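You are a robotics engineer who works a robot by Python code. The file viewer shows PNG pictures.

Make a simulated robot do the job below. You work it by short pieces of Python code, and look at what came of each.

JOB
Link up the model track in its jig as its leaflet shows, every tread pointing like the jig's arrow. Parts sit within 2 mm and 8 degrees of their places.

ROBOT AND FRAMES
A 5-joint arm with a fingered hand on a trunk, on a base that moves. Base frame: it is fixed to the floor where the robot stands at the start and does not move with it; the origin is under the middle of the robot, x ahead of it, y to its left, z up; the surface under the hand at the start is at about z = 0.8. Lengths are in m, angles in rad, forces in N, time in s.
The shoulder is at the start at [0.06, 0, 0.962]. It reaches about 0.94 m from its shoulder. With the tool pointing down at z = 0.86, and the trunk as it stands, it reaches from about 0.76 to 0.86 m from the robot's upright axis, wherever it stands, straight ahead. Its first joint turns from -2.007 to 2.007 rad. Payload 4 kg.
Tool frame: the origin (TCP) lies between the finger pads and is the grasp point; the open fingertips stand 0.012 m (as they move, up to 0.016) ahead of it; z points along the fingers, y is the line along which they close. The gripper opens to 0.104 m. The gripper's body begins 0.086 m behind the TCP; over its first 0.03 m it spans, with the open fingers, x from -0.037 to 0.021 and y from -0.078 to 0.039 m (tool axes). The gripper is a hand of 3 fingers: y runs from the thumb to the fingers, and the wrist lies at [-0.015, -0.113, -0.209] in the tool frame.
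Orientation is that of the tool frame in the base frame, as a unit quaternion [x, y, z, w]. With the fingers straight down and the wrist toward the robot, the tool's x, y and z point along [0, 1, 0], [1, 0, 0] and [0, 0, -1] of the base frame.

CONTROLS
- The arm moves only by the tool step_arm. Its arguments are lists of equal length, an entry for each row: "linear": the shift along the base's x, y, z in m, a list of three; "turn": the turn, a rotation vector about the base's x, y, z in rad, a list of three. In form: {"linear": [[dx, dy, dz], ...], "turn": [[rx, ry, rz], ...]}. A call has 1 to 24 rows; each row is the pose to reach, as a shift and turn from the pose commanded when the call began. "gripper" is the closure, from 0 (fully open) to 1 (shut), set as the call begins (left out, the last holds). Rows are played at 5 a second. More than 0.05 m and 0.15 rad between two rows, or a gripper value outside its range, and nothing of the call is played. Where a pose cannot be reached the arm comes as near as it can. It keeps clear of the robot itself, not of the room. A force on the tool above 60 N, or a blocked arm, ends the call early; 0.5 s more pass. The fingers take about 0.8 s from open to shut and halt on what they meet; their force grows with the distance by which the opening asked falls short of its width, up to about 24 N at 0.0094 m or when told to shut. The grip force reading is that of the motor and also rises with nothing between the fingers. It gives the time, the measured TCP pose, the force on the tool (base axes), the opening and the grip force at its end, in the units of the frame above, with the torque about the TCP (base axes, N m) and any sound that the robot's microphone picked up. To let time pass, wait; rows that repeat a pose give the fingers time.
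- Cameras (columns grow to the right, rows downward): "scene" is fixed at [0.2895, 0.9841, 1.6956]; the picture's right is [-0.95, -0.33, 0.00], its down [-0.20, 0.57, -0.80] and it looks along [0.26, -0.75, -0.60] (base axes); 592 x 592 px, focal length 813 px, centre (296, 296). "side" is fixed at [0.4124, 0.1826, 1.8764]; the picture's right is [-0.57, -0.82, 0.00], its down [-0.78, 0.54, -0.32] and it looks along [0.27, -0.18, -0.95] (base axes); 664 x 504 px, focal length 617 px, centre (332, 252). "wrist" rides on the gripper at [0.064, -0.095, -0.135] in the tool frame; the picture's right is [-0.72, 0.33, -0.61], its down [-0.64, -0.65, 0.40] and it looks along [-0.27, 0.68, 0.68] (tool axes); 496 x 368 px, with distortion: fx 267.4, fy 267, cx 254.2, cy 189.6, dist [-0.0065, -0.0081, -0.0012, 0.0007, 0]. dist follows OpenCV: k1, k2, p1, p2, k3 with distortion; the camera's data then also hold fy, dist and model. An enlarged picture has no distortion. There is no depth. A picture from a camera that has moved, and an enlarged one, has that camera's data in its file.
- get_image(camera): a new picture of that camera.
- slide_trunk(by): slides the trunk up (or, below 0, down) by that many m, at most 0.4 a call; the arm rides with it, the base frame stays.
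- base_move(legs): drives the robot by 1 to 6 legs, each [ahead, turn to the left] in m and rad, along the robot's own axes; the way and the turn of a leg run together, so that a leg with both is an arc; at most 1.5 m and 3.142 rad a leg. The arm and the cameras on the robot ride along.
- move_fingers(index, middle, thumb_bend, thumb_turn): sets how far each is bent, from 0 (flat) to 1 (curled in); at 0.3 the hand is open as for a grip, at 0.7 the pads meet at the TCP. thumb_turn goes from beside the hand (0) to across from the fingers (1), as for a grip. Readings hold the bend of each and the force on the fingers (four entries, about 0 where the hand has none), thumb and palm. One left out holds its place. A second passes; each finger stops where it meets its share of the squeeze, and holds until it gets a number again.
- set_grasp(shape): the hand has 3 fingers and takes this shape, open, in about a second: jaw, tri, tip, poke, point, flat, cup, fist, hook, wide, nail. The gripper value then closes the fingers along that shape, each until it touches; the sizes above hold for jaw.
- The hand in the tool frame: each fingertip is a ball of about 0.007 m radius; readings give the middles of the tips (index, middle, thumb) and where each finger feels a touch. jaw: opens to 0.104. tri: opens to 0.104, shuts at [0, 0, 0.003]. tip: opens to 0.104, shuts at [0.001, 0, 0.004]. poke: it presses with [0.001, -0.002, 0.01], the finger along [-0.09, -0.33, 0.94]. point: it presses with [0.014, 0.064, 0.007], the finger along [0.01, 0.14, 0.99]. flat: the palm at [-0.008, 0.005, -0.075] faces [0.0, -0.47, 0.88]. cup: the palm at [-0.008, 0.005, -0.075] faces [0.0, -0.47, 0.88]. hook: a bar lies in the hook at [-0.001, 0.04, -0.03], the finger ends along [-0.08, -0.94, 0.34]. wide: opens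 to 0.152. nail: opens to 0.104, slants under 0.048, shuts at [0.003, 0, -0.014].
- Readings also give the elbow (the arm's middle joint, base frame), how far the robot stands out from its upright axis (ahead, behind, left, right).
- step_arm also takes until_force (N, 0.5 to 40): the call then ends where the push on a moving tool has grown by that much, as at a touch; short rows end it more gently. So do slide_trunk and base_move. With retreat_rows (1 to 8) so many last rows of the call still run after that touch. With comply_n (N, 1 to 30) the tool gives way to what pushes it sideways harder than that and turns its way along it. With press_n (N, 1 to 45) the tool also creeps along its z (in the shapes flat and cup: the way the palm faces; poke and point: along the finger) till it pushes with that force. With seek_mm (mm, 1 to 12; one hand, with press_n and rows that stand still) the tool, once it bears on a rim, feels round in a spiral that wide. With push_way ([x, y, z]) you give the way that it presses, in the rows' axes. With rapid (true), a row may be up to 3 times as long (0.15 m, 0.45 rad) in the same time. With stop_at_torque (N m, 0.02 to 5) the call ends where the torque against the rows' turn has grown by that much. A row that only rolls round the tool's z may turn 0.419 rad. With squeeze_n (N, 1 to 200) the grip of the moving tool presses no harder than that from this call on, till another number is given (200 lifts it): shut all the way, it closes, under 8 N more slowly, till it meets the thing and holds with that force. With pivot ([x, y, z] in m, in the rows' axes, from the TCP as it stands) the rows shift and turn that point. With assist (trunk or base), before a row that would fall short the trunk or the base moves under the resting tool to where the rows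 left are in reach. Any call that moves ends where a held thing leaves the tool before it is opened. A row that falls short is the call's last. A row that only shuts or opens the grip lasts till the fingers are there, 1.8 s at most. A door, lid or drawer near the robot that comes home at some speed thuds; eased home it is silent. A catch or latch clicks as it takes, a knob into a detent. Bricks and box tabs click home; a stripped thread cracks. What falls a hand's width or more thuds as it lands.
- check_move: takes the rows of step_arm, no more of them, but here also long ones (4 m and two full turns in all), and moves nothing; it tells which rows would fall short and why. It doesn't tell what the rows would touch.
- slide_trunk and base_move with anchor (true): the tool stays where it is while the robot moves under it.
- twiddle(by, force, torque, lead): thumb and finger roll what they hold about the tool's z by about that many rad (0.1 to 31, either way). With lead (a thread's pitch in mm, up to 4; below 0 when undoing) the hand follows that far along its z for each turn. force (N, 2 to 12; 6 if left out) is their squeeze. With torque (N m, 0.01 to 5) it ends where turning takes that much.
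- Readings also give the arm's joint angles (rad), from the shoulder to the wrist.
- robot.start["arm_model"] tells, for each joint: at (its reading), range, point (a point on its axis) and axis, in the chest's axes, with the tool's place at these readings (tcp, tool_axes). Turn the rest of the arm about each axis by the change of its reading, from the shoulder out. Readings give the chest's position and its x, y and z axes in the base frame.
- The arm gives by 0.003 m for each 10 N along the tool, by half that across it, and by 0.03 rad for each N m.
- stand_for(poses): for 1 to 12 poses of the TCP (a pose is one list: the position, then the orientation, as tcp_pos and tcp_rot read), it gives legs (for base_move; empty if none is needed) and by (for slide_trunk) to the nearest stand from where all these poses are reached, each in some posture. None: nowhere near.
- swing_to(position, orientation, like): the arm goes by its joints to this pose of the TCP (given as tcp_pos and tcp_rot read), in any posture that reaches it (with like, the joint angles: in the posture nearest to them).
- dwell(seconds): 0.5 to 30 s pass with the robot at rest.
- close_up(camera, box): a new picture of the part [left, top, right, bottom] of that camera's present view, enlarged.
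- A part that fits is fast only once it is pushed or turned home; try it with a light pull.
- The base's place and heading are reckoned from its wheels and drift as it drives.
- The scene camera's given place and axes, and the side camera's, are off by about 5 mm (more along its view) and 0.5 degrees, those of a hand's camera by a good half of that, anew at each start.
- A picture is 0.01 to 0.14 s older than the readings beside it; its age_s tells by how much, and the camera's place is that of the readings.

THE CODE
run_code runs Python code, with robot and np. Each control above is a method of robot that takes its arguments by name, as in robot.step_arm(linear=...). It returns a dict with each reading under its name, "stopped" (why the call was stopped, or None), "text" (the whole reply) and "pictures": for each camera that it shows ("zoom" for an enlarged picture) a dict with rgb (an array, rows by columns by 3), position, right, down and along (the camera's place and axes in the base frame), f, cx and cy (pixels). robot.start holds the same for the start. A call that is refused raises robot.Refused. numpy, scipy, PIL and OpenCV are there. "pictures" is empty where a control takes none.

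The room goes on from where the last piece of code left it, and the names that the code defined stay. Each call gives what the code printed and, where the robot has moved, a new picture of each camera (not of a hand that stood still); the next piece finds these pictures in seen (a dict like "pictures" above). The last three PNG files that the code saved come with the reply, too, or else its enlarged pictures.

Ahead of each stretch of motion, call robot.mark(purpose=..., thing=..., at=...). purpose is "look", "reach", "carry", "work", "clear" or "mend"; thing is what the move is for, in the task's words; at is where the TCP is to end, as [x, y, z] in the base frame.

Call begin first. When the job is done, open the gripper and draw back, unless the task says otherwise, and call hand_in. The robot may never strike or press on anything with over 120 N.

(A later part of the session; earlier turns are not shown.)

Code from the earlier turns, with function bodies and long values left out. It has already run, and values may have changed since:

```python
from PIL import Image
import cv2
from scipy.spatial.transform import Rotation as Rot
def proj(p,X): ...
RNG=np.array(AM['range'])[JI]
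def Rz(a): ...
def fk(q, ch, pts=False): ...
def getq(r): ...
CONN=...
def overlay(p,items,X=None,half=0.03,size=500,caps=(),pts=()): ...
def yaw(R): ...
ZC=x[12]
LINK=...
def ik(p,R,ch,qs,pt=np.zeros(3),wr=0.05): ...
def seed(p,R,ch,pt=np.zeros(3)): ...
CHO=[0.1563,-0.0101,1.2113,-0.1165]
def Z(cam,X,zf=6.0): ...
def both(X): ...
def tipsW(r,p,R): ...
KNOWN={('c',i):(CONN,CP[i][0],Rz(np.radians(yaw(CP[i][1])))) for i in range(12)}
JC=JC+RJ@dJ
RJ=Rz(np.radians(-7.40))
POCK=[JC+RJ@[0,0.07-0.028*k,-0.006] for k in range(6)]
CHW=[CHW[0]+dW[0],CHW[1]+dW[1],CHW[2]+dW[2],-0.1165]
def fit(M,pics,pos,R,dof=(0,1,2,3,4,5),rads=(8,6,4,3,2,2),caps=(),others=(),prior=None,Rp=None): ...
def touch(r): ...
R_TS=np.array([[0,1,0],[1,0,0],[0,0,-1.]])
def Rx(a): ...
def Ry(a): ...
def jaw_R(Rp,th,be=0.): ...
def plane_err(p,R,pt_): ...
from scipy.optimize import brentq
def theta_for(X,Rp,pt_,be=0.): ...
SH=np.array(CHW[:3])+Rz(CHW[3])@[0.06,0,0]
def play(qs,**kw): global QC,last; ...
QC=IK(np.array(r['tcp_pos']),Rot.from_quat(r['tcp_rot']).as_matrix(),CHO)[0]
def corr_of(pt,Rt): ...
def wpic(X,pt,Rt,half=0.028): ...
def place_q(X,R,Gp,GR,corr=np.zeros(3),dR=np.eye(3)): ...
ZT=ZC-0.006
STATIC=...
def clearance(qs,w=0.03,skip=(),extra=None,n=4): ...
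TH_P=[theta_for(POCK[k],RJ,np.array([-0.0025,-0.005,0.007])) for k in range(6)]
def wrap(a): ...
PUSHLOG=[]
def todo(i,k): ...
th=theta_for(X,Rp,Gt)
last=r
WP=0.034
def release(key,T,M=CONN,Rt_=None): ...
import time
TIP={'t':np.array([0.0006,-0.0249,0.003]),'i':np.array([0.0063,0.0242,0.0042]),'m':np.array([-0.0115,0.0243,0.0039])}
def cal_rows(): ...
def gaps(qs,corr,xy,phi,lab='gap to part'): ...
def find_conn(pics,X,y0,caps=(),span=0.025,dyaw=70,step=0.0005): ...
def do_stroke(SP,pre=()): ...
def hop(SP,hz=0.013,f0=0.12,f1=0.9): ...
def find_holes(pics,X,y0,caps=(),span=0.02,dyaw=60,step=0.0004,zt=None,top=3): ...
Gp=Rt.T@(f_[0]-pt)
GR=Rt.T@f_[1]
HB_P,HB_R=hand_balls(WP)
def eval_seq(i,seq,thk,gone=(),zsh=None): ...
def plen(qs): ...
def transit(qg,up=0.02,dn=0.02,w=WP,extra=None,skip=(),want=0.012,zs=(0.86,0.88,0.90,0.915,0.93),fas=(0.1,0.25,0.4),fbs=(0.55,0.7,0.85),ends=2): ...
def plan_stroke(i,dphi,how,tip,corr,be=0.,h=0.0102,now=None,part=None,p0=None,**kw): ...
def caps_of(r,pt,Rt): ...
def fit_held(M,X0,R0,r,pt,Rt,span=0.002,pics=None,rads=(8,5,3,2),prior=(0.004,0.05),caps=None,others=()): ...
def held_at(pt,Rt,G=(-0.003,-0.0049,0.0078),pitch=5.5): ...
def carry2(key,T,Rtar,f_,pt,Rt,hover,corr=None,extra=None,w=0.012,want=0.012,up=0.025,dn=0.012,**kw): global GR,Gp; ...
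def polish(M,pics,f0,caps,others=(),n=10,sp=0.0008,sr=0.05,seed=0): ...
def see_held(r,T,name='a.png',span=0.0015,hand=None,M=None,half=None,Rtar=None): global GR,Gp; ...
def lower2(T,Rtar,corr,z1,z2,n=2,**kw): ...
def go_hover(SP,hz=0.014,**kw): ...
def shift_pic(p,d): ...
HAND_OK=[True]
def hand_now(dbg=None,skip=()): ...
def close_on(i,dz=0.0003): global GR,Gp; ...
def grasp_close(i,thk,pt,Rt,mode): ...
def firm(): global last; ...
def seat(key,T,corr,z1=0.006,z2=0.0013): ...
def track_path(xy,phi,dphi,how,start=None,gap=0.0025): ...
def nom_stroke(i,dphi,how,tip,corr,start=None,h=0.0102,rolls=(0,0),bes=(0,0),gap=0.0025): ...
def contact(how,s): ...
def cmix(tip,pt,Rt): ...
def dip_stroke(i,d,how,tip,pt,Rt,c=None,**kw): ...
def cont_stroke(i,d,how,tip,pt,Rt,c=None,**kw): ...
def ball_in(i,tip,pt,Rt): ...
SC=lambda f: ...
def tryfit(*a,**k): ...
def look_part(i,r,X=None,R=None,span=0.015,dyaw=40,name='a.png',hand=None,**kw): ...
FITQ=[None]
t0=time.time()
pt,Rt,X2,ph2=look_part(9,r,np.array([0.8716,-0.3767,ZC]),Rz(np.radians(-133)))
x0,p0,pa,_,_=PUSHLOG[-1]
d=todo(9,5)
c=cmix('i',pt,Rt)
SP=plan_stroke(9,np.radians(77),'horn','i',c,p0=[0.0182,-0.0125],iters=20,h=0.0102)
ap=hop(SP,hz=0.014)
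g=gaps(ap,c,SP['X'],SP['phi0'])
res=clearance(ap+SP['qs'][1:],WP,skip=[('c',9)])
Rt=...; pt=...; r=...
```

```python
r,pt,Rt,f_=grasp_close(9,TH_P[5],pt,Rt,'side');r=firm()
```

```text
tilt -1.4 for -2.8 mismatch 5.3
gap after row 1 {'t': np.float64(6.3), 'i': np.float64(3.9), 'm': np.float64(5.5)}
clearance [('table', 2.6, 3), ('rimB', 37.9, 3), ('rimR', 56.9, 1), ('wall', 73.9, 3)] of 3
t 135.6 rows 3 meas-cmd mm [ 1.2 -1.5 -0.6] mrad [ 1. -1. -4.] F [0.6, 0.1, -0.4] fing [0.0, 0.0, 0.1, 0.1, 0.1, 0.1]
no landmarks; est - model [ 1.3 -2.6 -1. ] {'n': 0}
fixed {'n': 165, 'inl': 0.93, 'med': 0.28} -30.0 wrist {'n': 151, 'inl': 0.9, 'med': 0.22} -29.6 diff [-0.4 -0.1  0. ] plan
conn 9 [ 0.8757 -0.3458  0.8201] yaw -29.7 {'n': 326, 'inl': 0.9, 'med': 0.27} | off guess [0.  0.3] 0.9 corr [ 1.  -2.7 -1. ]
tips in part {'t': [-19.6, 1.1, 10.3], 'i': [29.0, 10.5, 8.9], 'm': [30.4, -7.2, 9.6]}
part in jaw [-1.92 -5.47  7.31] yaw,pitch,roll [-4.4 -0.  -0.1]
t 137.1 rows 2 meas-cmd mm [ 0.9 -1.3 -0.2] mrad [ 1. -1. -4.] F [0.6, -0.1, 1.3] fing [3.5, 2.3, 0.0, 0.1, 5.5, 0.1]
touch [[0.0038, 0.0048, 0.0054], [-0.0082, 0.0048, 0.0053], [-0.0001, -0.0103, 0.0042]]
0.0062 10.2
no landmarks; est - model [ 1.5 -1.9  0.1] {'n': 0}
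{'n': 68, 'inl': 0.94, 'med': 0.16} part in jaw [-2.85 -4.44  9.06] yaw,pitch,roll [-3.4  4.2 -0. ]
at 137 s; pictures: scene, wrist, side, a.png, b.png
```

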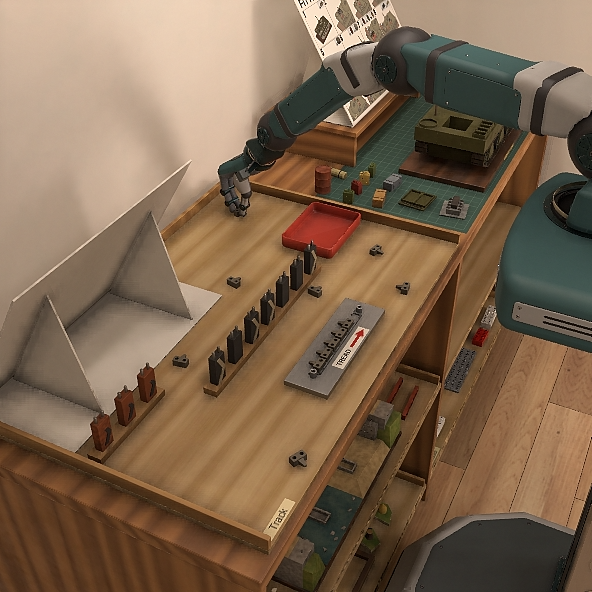

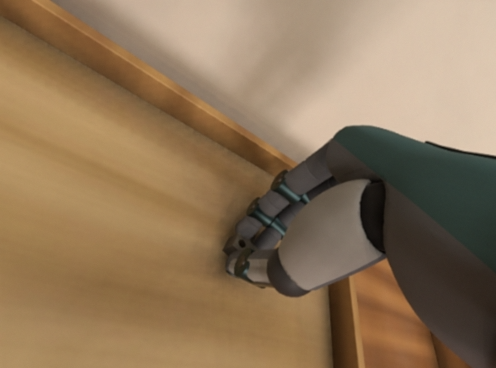

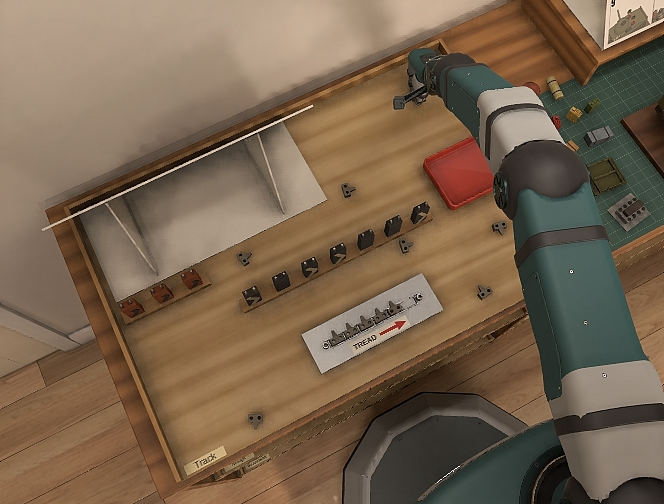

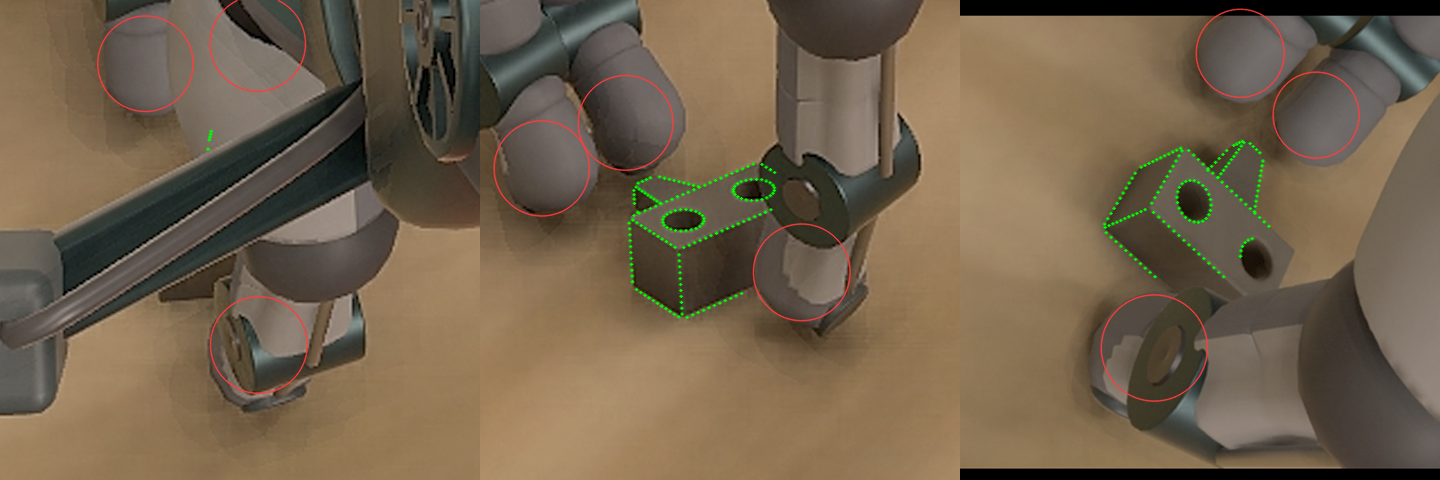

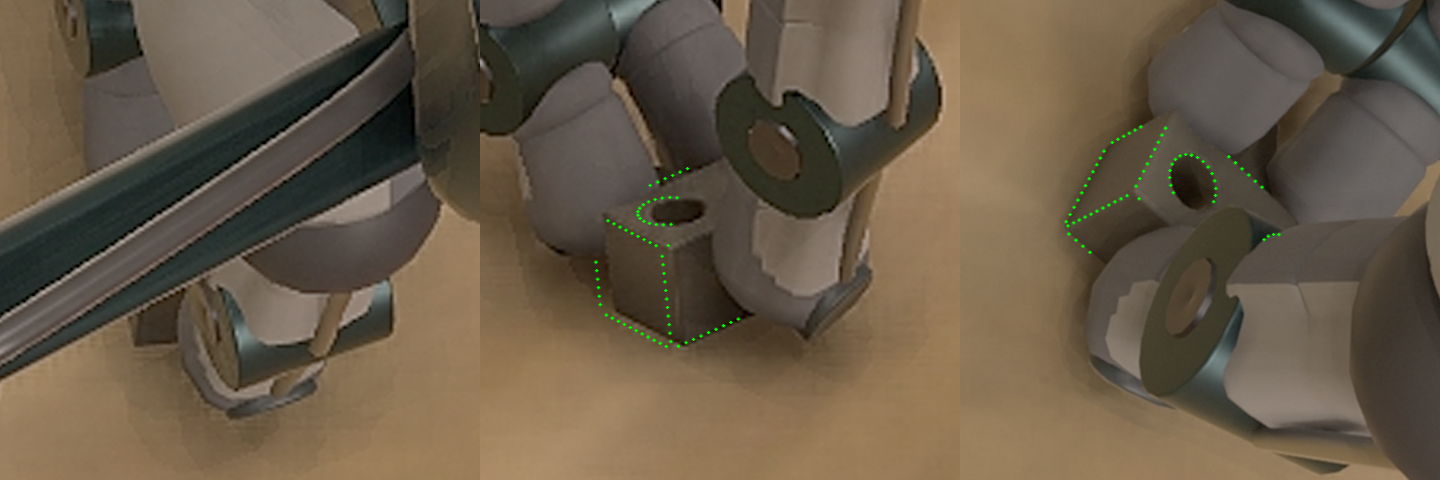

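```python
T=POCK[5];f0=held_at(pt,Rt,G=(-0.0026,-0.005,0.0074),pitch=4.5);f0=(f0[0],Rz(np.radians(-2))@f0[1],{})
qs,res=carry2(('c',9),T,RJ,f0,pt,Rt,0.010,zs=(0.90,0.915,0.93))
if res[0][1][0]>0.001:
    robot.mark(purpose='carry',thing='connector',at=(T+[0.005,0,0.008]).tolist())
    r=play(qs);touch(r);print(r['grip_width'],r['grasp_force'])
    pt,Rt,f_=see_held(r,T)
```

```text
transit (0.93, 0.4, 0.7) mid clearance 17.1 rows 15
clearance [(('p', 4), 2.7, 15), ('table', 6.5, 1), ('jig', 7.9, 15), (('l', 5), 17.1, 10), (('l', 6), 27.6, 8), (('p', 3), 28.8, 15)] of 15
part ypr at place [-1.6  0.1 -2.1] q [ 0.08  1.01  2.5  -1.09 -0.1 ]
t 140.5 rows 15 meas-cmd mm [-0.6 -0.4 -1.2] mrad [-0.  3. -3.] F [-0.1, -0.7, -0.2] fing [6.7, 5.1, 0.1, 0.0, 10.3, 0.1]
touch [[0.005, 0.0048, 0.0042], [-0.0092, 0.0039, 0.0053], [0.0002, -0.0077, 0.0041]]
0.0046 9.7
hand - model mm [ 2.3  0.  -0.6] - est [-0.  -0.1 -0. ] mrad [-2.  4. -1.] {'n': 2211.0, 'inl': 0.84, 'med': 0.37, 'used': [('j', 0.05), ('j', -0.05), ('l', 2), ('p', 2), ('c', 3)]}
{'n': 237, 'inl': 0.77, 'med': 0.37} part in jaw [-1.88 -5.23  6.65] yaw,pitch,roll [-5.8  6.7  0. ]
off target (jig axes) mm [-1.32  0.45 10.7 ] ypr [-5.5  2.4 -1.9]
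at 141 s; pictures: scene, wrist, side, a.png
```

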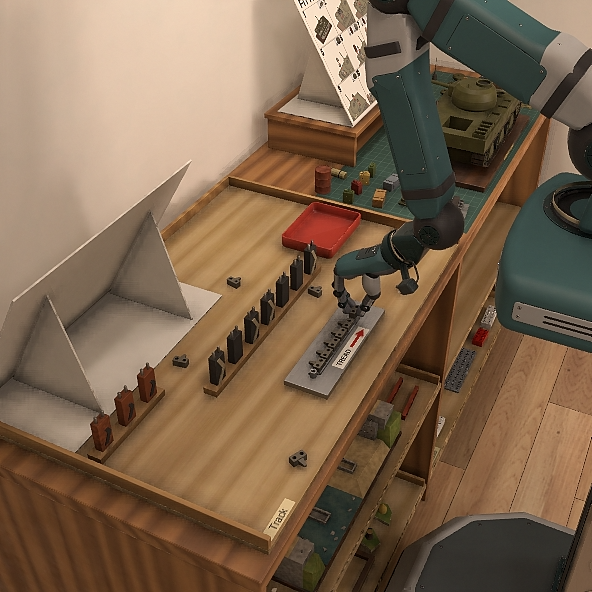

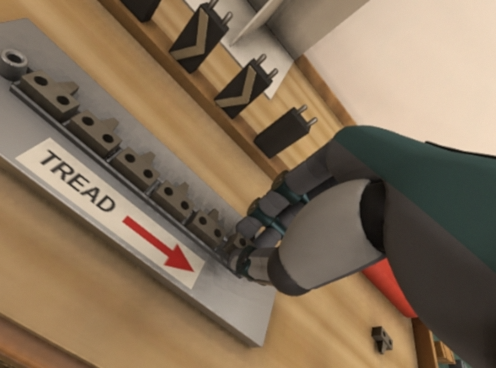

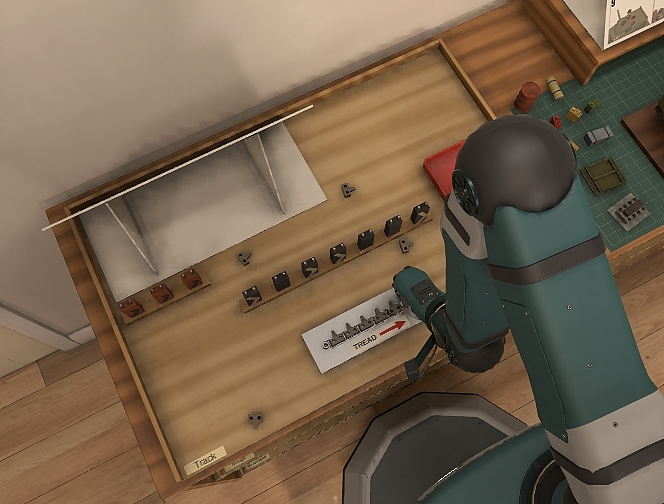

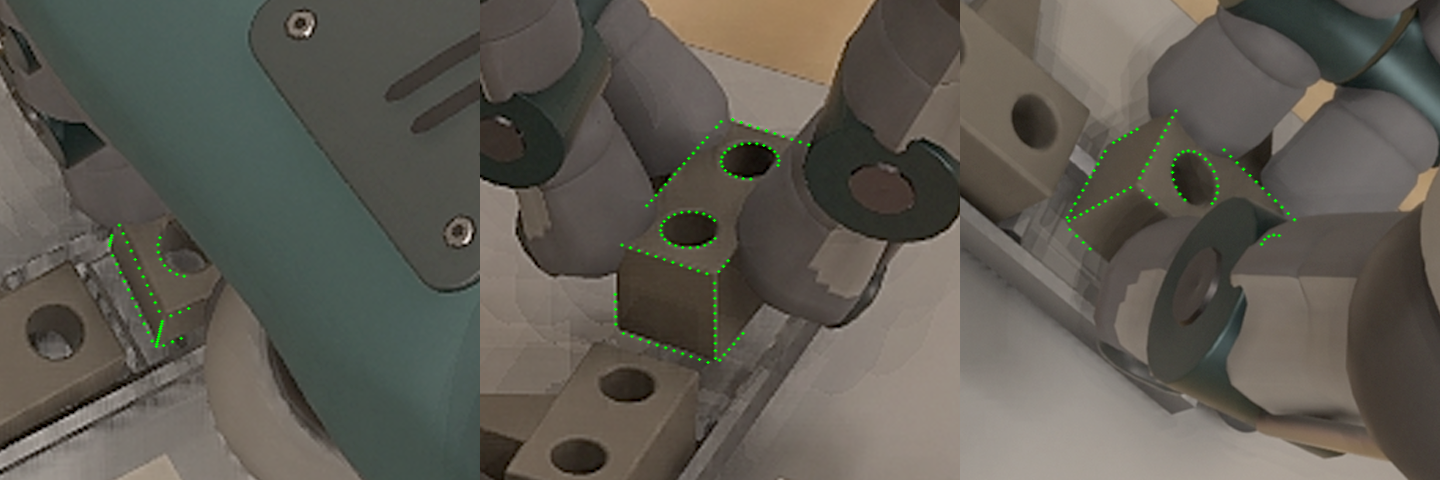

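```python
def seat(key,T,corr,z1=0.006,z2=0.0013,Rtar=None):
    Rtar=RJ if Rtar is None else Rtar
    q=place_q(T,Rtar,Gp,GR,corr);print('part ypr at place',Rot.from_matrix(RJ.T@fk(q,CHW)[1]@GR).as_euler('ZYX',degrees=True).round(1))
    robot.mark(purpose='carry',thing='connector',at=(T+[0.005,0,0.008]).tolist())
    r=lower2(T,Rtar,corr,z1,z2);pt,Rt,f_=see_held(r,T,name='b.png');d=(f_[0]-T)@RJ
    if abs(d[0])<0.0011 and abs(d[1])<0.0011 and d[2]<0.0028 and f_[2]['inl']>0.65: return release(key,T)
    print('NOT released');return r,pt,Rt
r,pt,Rt=seat(('p',5),T,np.array([0.0029,0.0001,-0.0003]),z1=0.007,z2=0.0018,Rtar=RJ@Rz(np.radians(1.5)))
```

```text
part ypr at place [-2.1  0.2 -4.5]
t 141.4 rows 3 meas-cmd mm [ 2.4 -0.4  2.8] mrad [-1. -4. -4.] F [-0.7, -0.3, 7.0] fing [8.0, 5.8, 0.0, 0.0, 11.4, 0.0]
touch [[0.0041, 0.0051, 0.0035], [-0.0082, 0.0041, 0.0045], [-0.001, -0.0086, 0.0032]]
hand - model mm [ 3.9 -0.1  2. ] - est [-0.7  0.  -0.4] mrad [-3. -0. -1.] {'n': 2601.0, 'inl': 0.82, 'med': 0.36, 'used': [('j', 0.05), ('j', -0.05), ('l', 3), ('p', 2), ('p', 1)]}
{'n': 179, 'inl': 0.87, 'med': 0.29} part in jaw [-2.05 -4.53  7.13] yaw,pitch,roll [-4.9  5.2  5. ]
off target (jig axes) mm [ 1.84 -0.27  3.77] ypr [-1.1 -1.2  0.2]
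NOT released
at 141 s; pictures: scene, wrist, side, b.png
```

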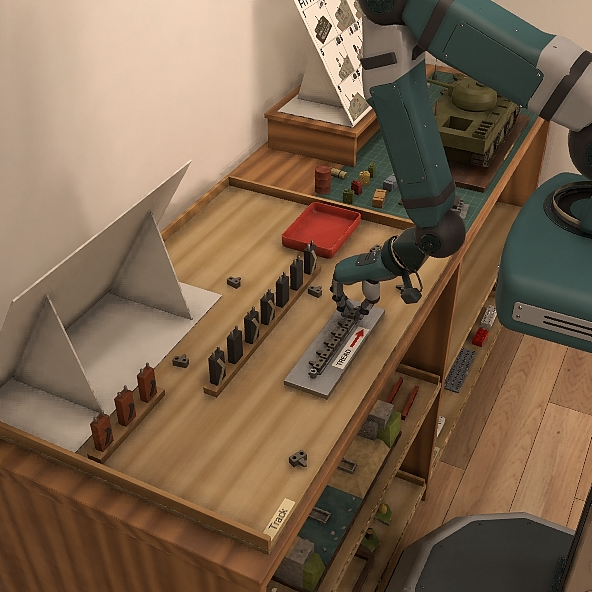

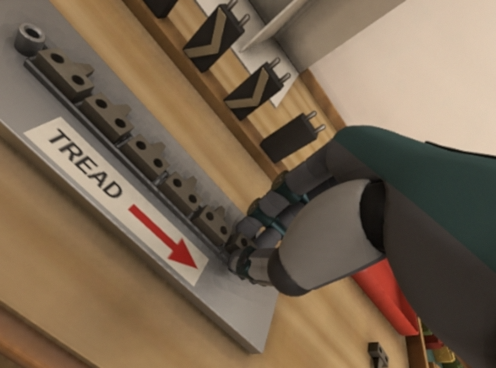

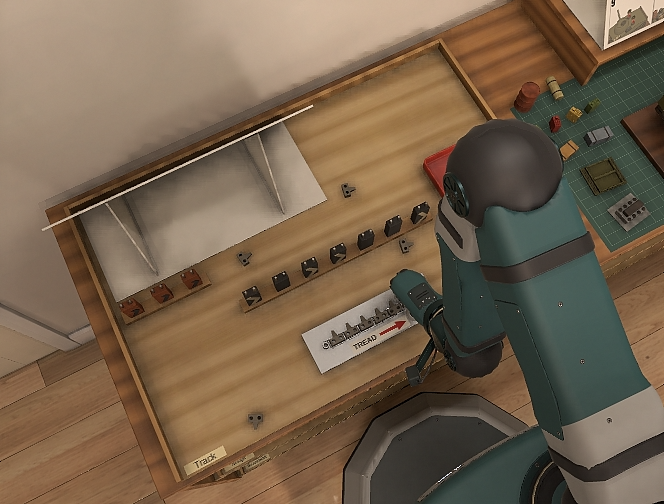

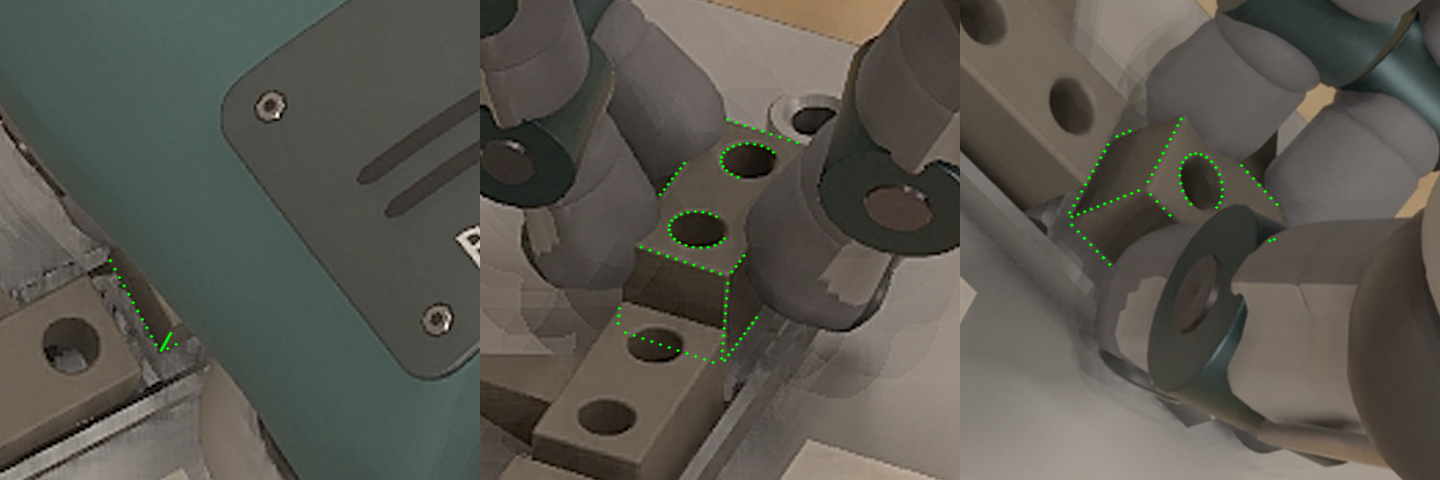

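```python
r,pt,Rt=seat(('p',5),T,np.array([0.0036,-0.0001,-0.0003]),z1=0.0045,z2=0.0013)
```

```text
part ypr at place [-0.2  0.  -0.2]
t 142.2 rows 3 meas-cmd mm [ 2.2 -0.1  0.2] mrad [-3. -6.  1.] F [0.7, 0.9, 1.3] fing [7.2, 5.8, 0.0, 0.1, 10.3, 0.0]
touch [[0.0054, 0.0044, 0.0036], [-0.0101, 0.0043, 0.0048], [-0.0004, -0.0089, 0.0032]]
hand - model mm [3.7 0.1 0.4] - est [ 0.1 -0.3  0.3] mrad [-4. -1. -0.] {'n': 2320.0, 'inl': 0.8, 'med': 0.37, 'used': [('j', 0.05), ('j', -0.05), ('l', 3), ('p', 2), ('j', 0.1)]}
{'n': 167, 'inl': 0.91, 'med': 0.22} part in jaw [-2.56 -4.62  7.61] yaw,pitch,roll [-4.6  6.  -0.3]
off target (jig axes) mm [ 0.07 -0.41  1.61] ypr [ 0.1  0.9 -5.8]
t 143.6 rows 1 meas-cmd mm [ 0.8 -0.  -0.5] mrad [-2. -2. -2.] F [-0.6, 0.1, 0.7] fing [0.1, 0.0, 0.0, 0.0, 0.5, 0.1]
touch [None, None, [0.004, -0.0281, 0.0122]]
hand - model mm [ 3.  -0.2 -0.6] - est [ 0.3 -0.2  0.1] mrad [-3.  0. -0.] {'n': 2298.0, 'inl': 0.8, 'med': 0.37, 'used': [('j', 0.05), ('j', -0.05), ('l', 3), ('p', 2), ('j', 0.1)]}
{'n': 372, 'inl': 0.83, 'med': 0.32}
off target (jig axes) mm [ 0.03 -0.19 -0.29] ypr [-0.4 -0.4  0.1]
at 144 s; pictures: scene, wrist, side, b.png, a.png
```

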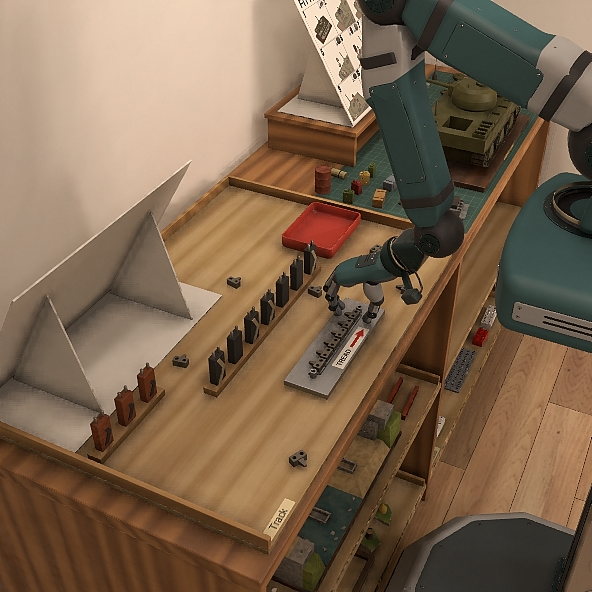

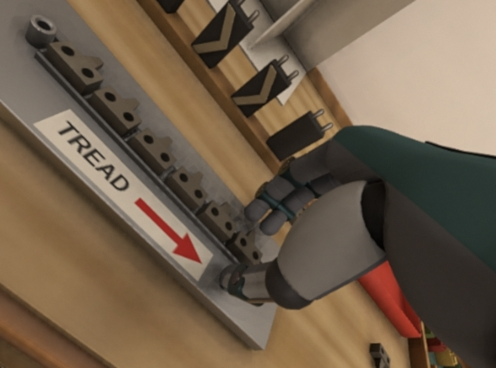

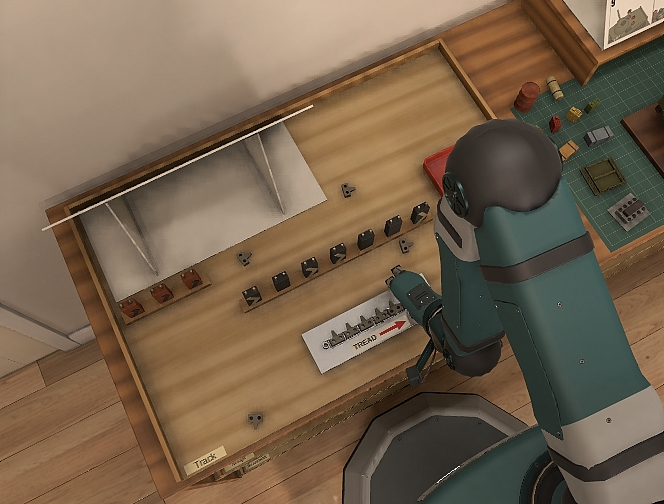

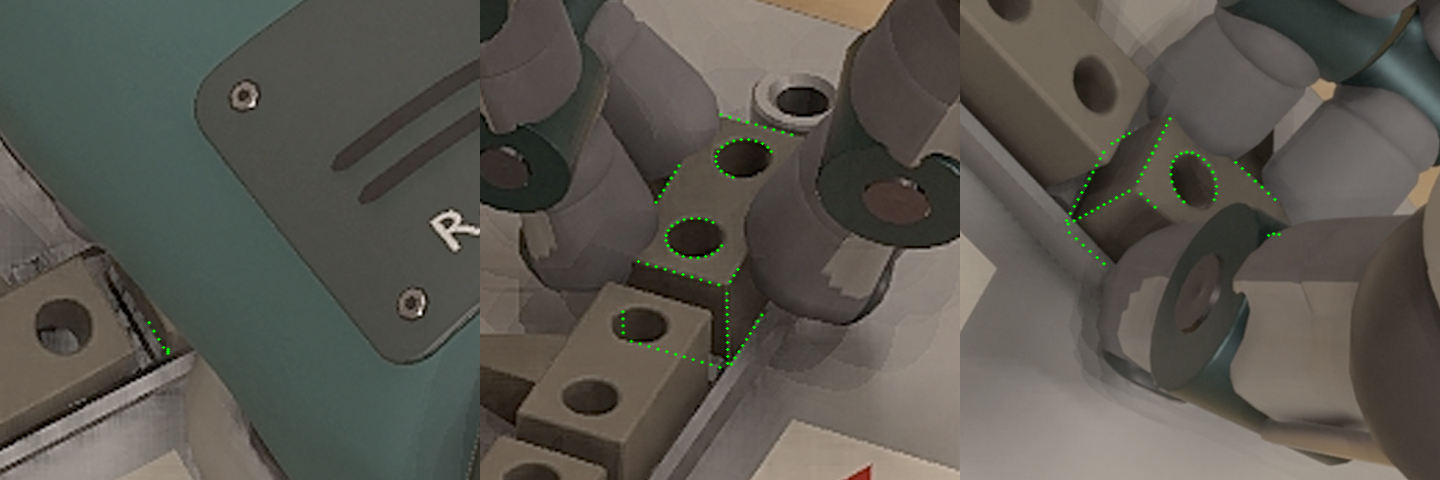

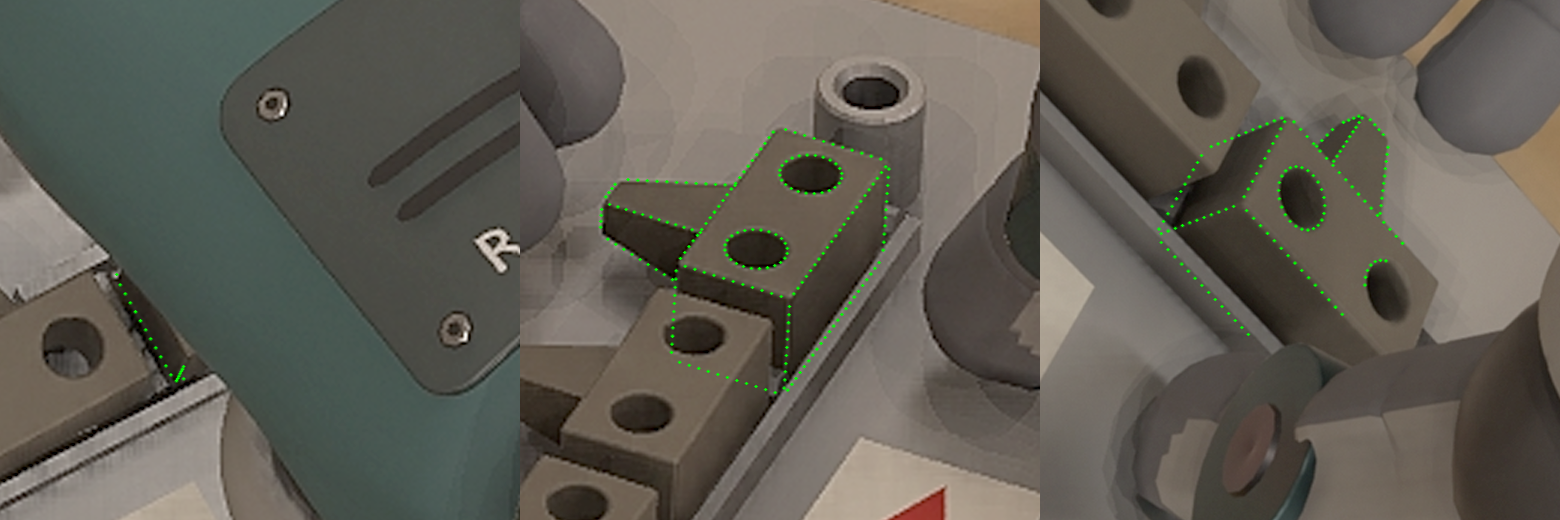

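```python
print(RNG)
for s in LINK['solids']: print(np.round(s['v'].min(0)*1000,1),np.round(s['v'].max(0)*1000,1))
ims=[]
for j in (0,2,3):
    M,X,R=KNOWN[('l',j)];print(j,X.round(4),round(yaw(R),1))
for j in range(7): print(j,KNOWN[('l',j)][1].round(4),Rot.from_matrix(KNOWN[('l',j)][2]).as_euler('ZYX',degrees=True).round(1))
def rect_face(p,X,R,x=-0.0085,S=10):
    gy,gz=np.meshgrid(np.arange(20,-20,-1/S),np.arange(42,-32,-1/S));P=np.c_[np.full(gy.size,x),gy.ravel()/1000,gz.ravel()/1000]@R.T+X
    uv=proj(p,P).astype(np.float32);im=cv2.remap(p['rgb'],uv[:,0].reshape(gy.shape),uv[:,1].reshape(gy.shape),cv2.INTER_CUBIC);im=np.clip(255*(im/255.)**0.6,0,255).astype(np.uint8)
    for y in range(-15,16,5):
        for z in range(-25,41,5): cv2.circle(im,((20-y)*S,(42-z)*S),2 if (y or z) else 5,(0,255,0),-1)
    return im
X,R=KNOWN[('l',3)][1:];wp=wpic(X,pt,Rt,half=0.05);X2,R2=KNOWN[('l',2)][1:]
Image.fromarray(np.hstack([rect_face(wp,X,RJ),rect_face(wp,X,RJ,x=0),rect_face(Z('side',X2),X2,RJ)])).save('a.png')
Image.fromarray(wp['rgb']).resize((992,736),Image.LANCZOS).save('b.png')
```

```text
[[-1.9548  1.9548]
 [-0.3142  2.7053]
 [ 0.0349  2.5656]
 [-2.0071  2.0071]
 [-3.002   3.002 ]]
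[ -6.4 -12.8 -25.8] [ 6.4 12.8 25.8]
[ -8.4 -10.8   0. ] [-6.5 10.8 24. ]
[ -8.4 -10.8 -24. ] [-6.5 10.8  0. ]
0 [0.7113 0.141  0.8523] -7.4
2 [0.6971 0.0321 0.8523] -7.4
3 [ 0.69   -0.0224  0.8524] -7.4
0 [0.7113 0.141  0.8523] [-7.4  0.   0. ]
1 [0.7042 0.0866 0.8522] [172.6   0.    0. ]
2 [0.6971 0.0321 0.8523] [-7.4  0.   0. ]
3 [ 0.69   -0.0224  0.8524] [-7.4  0.   0. ]
4 [ 0.683  -0.0769  0.8522] [172.6   0.    0. ]
5 [ 0.6759 -0.1314  0.8522] [172.6   0.    0. ]
6 [ 0.6688 -0.1859  0.8524] [-7.4  0.   0. ]
at 144 s; pictures: a.png, b.png
```

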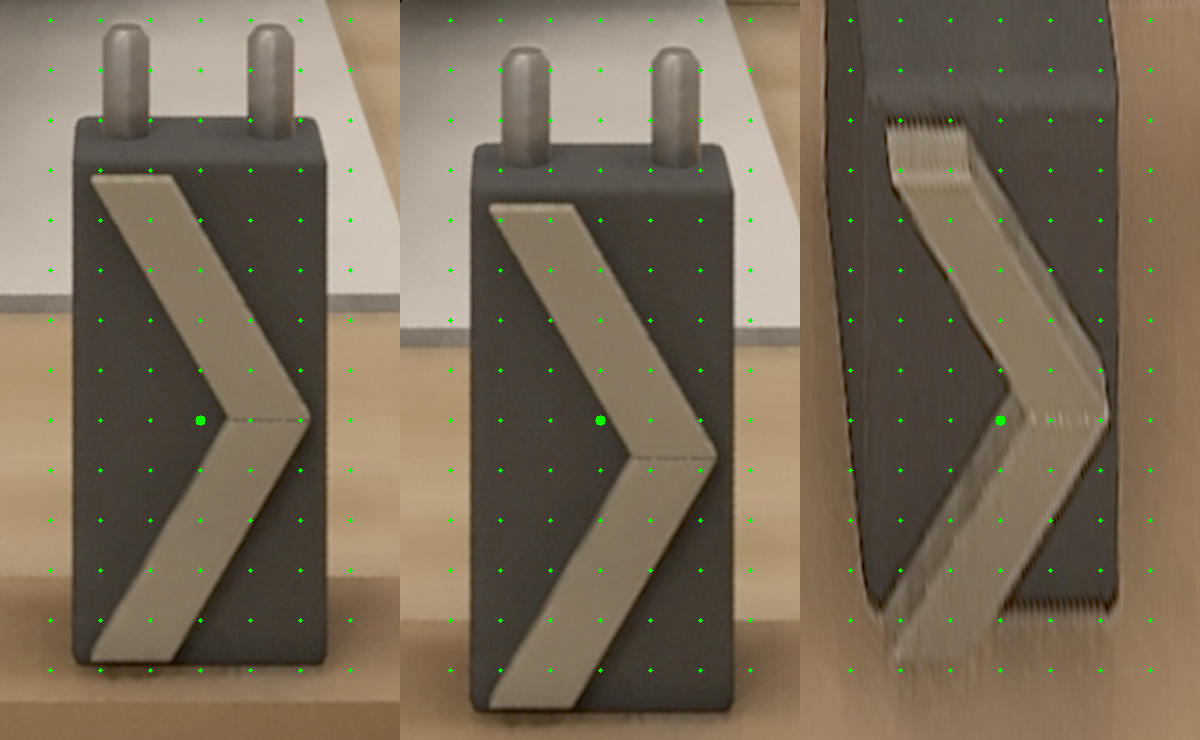

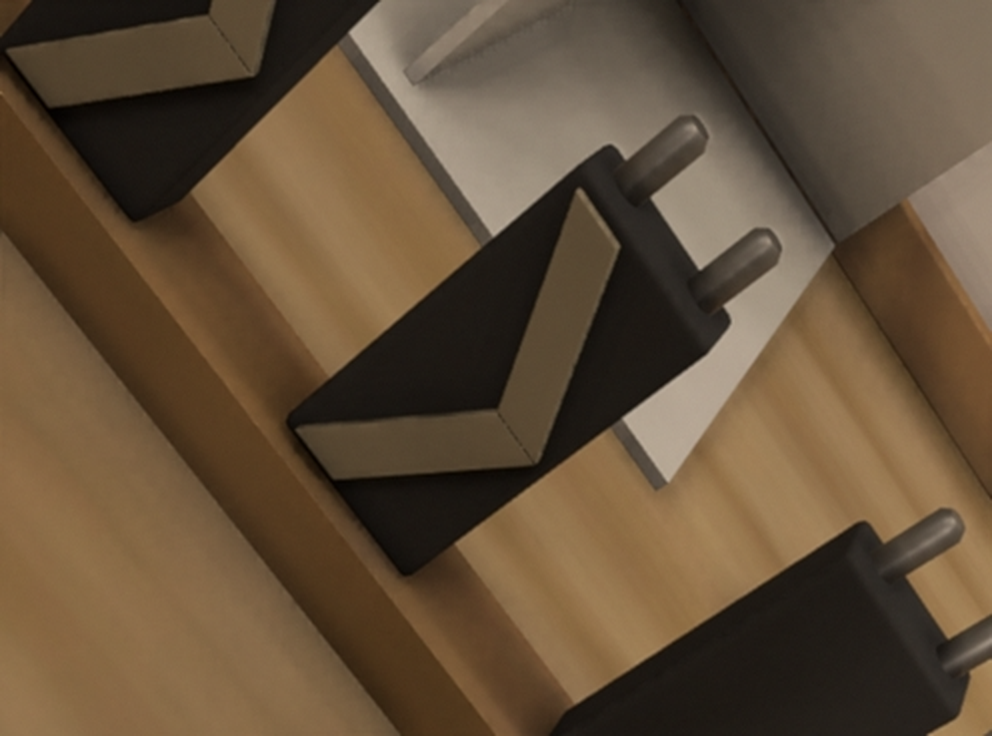

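```python
z0=last['chest position'][2];p0_=np.array(last['tcp_pos']);q0_=getq(last)
robot.mark(purpose='clear',thing='connector',at=(p0_+[0,0,0.08]).tolist())
last=robot.slide_trunk(by=0.08);print(last['stopped'],last['chest position'],z0,np.array(last['tcp_pos'])-p0_,getq(last)-q0_,last['ft_force'],last['trunk travel left (down, up)'])
CHO[2]+=0.08;CHW[2]+=0.08;SH[2]+=0.08
p,R=fk(QC,CHO);print((np.array(last['tcp_pos'])-p)*1000)
def regional(X):
    A=cal_rows();w=1/(np.linalg.norm(A[:,:3]-X,axis=1)**2+0.03**2+(A[:,-1]-CHW[2])**2)**1.5;return (w@A[:,3:-1])/w.sum()
pt,Rt=hand_now()
```

```text
None [0.1558, -0.0083, 1.3195] 1.2409 [ 0.0002 -0.0022  0.0802] [ 0.    -0.002  0.002  0.     0.   ] [0.0, -0.3, 0.9] [-0.834, 0.156]
[ 1.0324 -2.2307 -0.2601]
hand - model mm [ 3.3 -0.2 -1.2] - est [ 0.4  0.8 -0.9] mrad [-4.  0. -1.] {'n': 2357.0, 'inl': 0.9, 'med': 0.27, 'used': [('j', 0.05), ('j', -0.1), ('l', 2), ('p', 3), ('l', 4)]}
at 145 s; pictures: scene, wrist, side, 742_zoom.png, 743_zoom.png, 744_zoom.png
```

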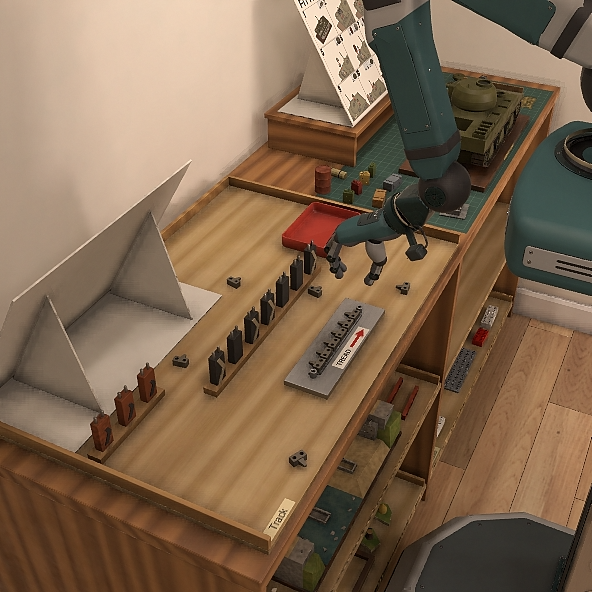

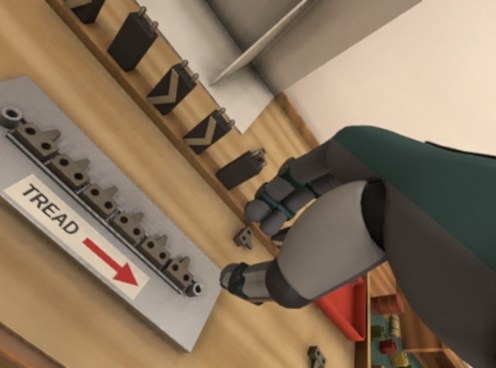

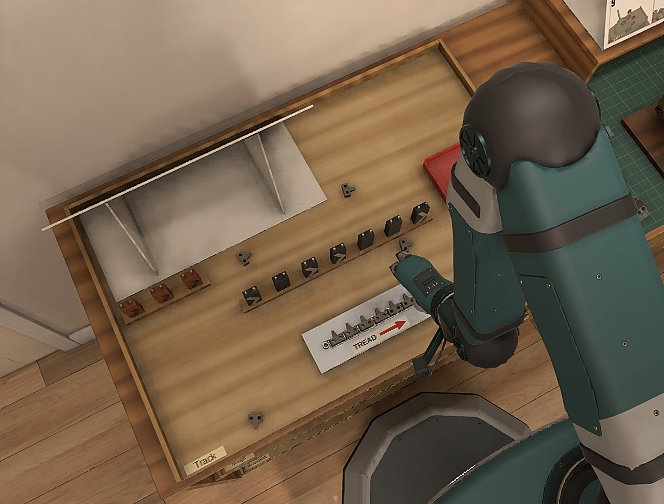

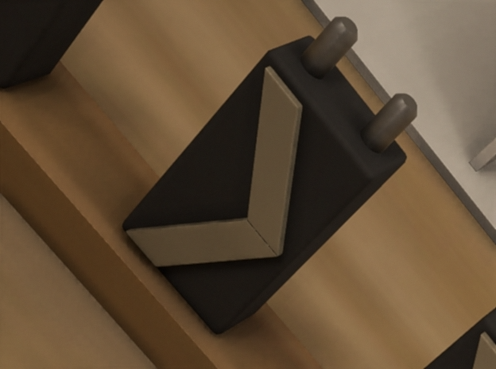

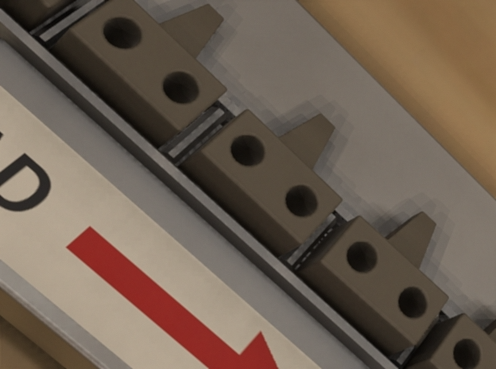

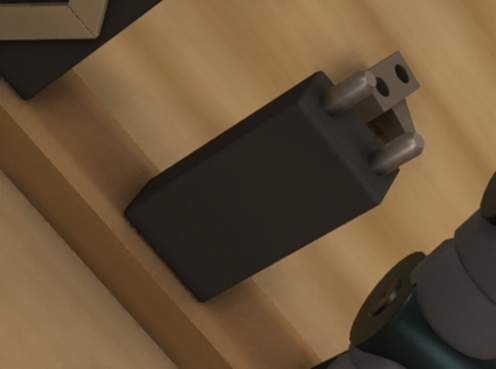

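```python
GL=np.array([-0.0018,0.0,0.0036]);BL=np.radians(-2);LP_=np.array([-0.001,0,0.0155])
def holes_of(j):
    H=[]
    for k,s in ((j-1,-1),(j,1)):
        if 0<=k<=5: M,X,R=KNOWN[('p',k)];H.append(X+R@[0,s*0.0065,0.006])
        else: H.append(JC+RJ@[0,0.0915 if k<0 else -0.0915,0])
    return np.array(H)
LT=[]
for j in range(7):
    H=holes_of(j);c=H.mean(0);c[2]=0.8641;LT.append(c);print(j,((H-JC)@RJ*1000).round(1).tolist())
def flip_q(q): return np.array([q[0],q[1],q[2],q[3]+1.29,np.clip(q[4]-np.sign(q[4])*np.pi,-2.9,2.9)])
def IKf(p,R,pt_,flip=False,wr=0.01,sgn=None):
    q=seed(p,R,CHW,pt_);q[4]=wrap(q[4])
    if sgn is not None and flip: q[4]=sgn*min(abs(q[4]),2.95)
    return ik(p,R,CHW,q,pt_,wr)
for j in range(7):
    X,R=KNOWN[('l',j)][1:];back=abs(yaw(R))>90;Xg=X+R@LP_;Xp=LT[j]+RJ@LP_
    tp=theta_for(Xg,RJ,GL,BL);tq=theta_for(Xp,RJ,GL,BL)
    qa=IKf(Xg,jaw_R(RJ,tp,BL),GL)[0];qb=IKf(Xp,jaw_R(RJ,tq,BL),GL)[0]
    print(j,'back' if back else 'fwd ','tilt pick %.1f place %.1f'%(np.degrees(tp),np.degrees(tq)),qa.round(2),qb.round(2))
    if back:
        RF=RJ@Rz(np.pi)
        for nm,XX in (('pick',Xg),('place',Xp)):
            t=theta_for(XX,RF,GL,BL);q,e,er=IKf(XX,jaw_R(RF,t,BL),GL,True);p,Rr=fk(q,CHW)
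            C=HB_P@Rr.T+p;c,Rb,h=STATIC['board'];d=(np.linalg.norm(np.maximum(np.abs((C-c)@Rb)-h,0),axis=1)-HB_R).min()
            print('    flipped',nm,'tilt %.1f'%np.degrees(t),q.round(2),round(e*1000,2),round(np.degrees(er),1),'board',round(d*1000))
```

```text
0 [[-0.0, 91.5, 0.0], [-0.2, 76.8, 0.1]]
1 [[-0.3, 63.8, 0.0], [0.1, 48.8, -0.0]]
2 [[0.1, 35.8, -0.1], [-0.2, 20.7, -0.0]]
3 [[-0.2, 7.7, -0.0], [-0.3, -7.8, -0.1]]
4 [[-0.4, -20.8, -0.1], [-0.1, -35.9, -0.2]]
5 [[0.0, -48.9, -0.2], [0.0, -63.7, -0.3]]
6 [[-0.0, -76.7, -0.3], [0.0, -91.5, 0.0]]
0 fwd  tilt pick 19.0 place 15.4 [-0.37  1.2   1.91 -0.72  0.5 ] [-0.3   1.18  2.34 -1.1   0.41]
1 back tilt pick 13.8 place 12.0 [-0.27  1.18  1.96 -0.71  0.37] [-0.24  1.17  2.36 -1.1   0.33]
    flipped pick tilt 20.0 [-0.39  1.81  0.31  1.78 -2.62] 0.0 0.0 board -20
    flipped place tilt 20.3 [-0.39  1.28  1.48  1.13 -2.61] 0.0 0.0 board 106
2 fwd  tilt pick 8.8 place 8.6 [-0.17  1.16  2.   -0.71  0.24] [-0.17  1.16  2.37 -1.09  0.23]
3 fwd  tilt pick 3.9 place 5.2 [-0.07  1.15  2.02 -0.71  0.11] [-0.1   1.16  2.38 -1.09  0.14]
4 back tilt pick -1.0 place 1.8 [ 0.03  1.14  2.02 -0.71 -0.03] [-0.03  1.15  2.39 -1.09  0.05]
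    flipped pick tilt 1.6 [-0.03  1.46  0.99  1.37 -3.  ] 0.01 5.3 board -24
    flipped place tilt 6.6 [-0.13  1.2   1.66  0.98 -2.96] 0.0 0.0 board 108
5 back tilt pick -5.9 place -1.6 [ 0.14  1.14  2.02 -0.71 -0.16] [ 0.05  1.15  2.39 -1.08 -0.04]
    flipped pick tilt -4.4 [0.11 1.46 0.99 1.38 3.  ] 0.0 1.2 board 26
    flipped place tilt 2.1 [-0.04  1.19  1.67  0.96 -3.  ] 0.02 4.4 board 108
6 fwd  tilt pick -10.9 place -4.9 [ 0.24  1.15  2.   -0.71 -0.3 ] [ 0.12  1.15  2.39 -1.08 -0.13]
at 145 s; pictures: none, as the robot has not moved
```

```python
def link_fit(X,R,r,pt,Rt,name='a.png',others=(),n=6,dof=(0,1,2,3,4,5),half=0.045,wrist=True):
    caps=caps_of(r,pt,Rt);pics=both(X)+([wpic(X,pt,Rt,half=0.042)] if wrist else []);best=None
    for o,rads in [(np.zeros(3),(8,5,3,2)),(np.zeros(3),(4,3,2))]+[(s*0.002*RJ[:,j],(5,3,2)) for j in range(3) for s in (1,-1)]:
        f_=tryfit(LINK,pics,X+o,R,dof,rads,caps=caps,others=others,prior=(0.005,0.1))
        if best is None or SC(f_)>SC(best): best=f_
    g=np.random.default_rng(0)
    for k in range(n):
        f2=tryfit(LINK,pics,best[0]+g.normal(size=3)*0.0006,Rot.from_rotvec(g.normal(size=3)*[0.025,0.025,0.06]).as_matrix()@best[1],dof,(5,3,2,2),caps=caps,others=others,prior=(0.005,0.2))
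        if SC(f2)>SC(best): best=f2
    pins=[(best[0]+best[1]@[0,s*0.0075,z],0.0024) for s in (1,-1) for z in (0.0355,-0.0355)]
    if name: Image.fromarray(np.hstack([overlay(p,[(LINK,best[0],best[1])],half=half,size=520,caps=caps,pts=pins+[(t,0.007) for t in tipsW(r,pt,Rt)]) for p in pics])).save(name)
    return best
def link_in_jaw(f_,pt,Rt,r=None):
    X,R=f_[:2];Rb=R if (Rt.T@R)[1,0]>0 else R@Rz(np.pi)
    print(f_[2],'grip point in link',(R.T@(pt+Rt@GL-X)*1000).round(1),'link in jaw ypr',Rot.from_matrix((Rt@R_TS@Ry(-BL)@Rx(-th)).T@Rb).as_euler('ZYX',degrees=True).round(1),'world ypr',Rot.from_matrix(RJ.T@R).as_euler('ZYX',degrees=True).round(1))
    if r is not None: print('  tips in link',((tipsW(r,pt,Rt)-X)@R*1000).round(1).tolist(),'bend',r['bend'],'F',r['finger forces'])
def link_pose_q(l,theta,flip=False,dy=0.,dz=0.,corr=None,sgn=None):
    X,R=KNOWN[('l',l)][1:];Xg=X+R@(LP_+[0,dy,dz]);Rb=RJ@Rz(np.pi) if flip else RJ
    y0=np.radians(yaw(Rb));d=brentq(lambda d:plane_err(Xg,jaw_R(Rz(y0+d),theta,BL),GL),-0.5,0.5);Rg=jaw_R(Rz(y0+d),theta,BL)
    corr=regional(Xg)[:3] if corr is None else corr
    q,e,er=IKf(Xg-corr,Rg,GL,flip,wr=0.05,sgn=sgn);print('skew',round(np.degrees(d),1),'ik',round(e*1000,2),round(np.degrees(er),2),q.round(2));return q
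th=np.radians(15.4)
qg=link_pose_q(0,th,corr=np.array([0.003,0.0008,-0.0006]))
qs=transit(qg,up=0.002,dn=0.035,zs=(0.92,),fas=(0.3,),fbs=(0.8,0.9),ends=2);res=clearance(qs,WP,n=6)
if res[0][1][0]>0.003:
    robot.mark(purpose='reach',thing='link',at=fk(qg,CHW)[0].tolist())
    r=play(qs);pt,Rt=hand_now();f_=link_fit(*KNOWN[('l',0)][1:],r,pt,Rt);link_in_jaw(f_,pt,Rt,r)
```

```text
skew 4.0 ik 0.0 0.0 [-0.37  1.18  1.91 -0.68  0.41]
transit (0.92, 0.3, 0.8) mid clearance 4.2 rows 10
clearance [(('l', 0), 4.0, 9), (('l', 1), 13.1, 7), (('l', 2), 19.8, 5), (('l', 3), 29.6, 4), ('rack', 33.8, 10), ('table', 44.7, 10)] of 10
t 147.6 rows 10 meas-cmd mm [ 1.  -0.7 -2.7] mrad [-2. -2.  2.] F [-1.0, -0.1, 0.6] fing [0.0, 0.0, 0.1, 0.0, 0.0, 0.0]
hand - model mm [ 5.   0.1 -1.6] - est [ 1.6 -0.1 -0. ] mrad [-4. -1.  2.] {'n': 464.0, 'inl': 0.86, 'med': 0.26, 'used': [('l', 0), ('l', 2)]}
{'n': 580, 'inl': 0.89, 'med': 0.25} grip point in link [ 1.1 -0.5 14.3] link in jaw ypr [-4.8  0.2  0.2] world ypr [-0.7  0.2  0. ]
  tips in link [[24.1, 8.9, 16.1], [26.1, -7.6, 12.3], [-23.9, -0.9, 14.1]] bend [0.57, 0.57, 0.57, 1.0] F [0.0, 0.0, 0.1, 0.0, 0.0, 0.0]
at 148 s; pictures: scene, wrist, side, a.png
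```

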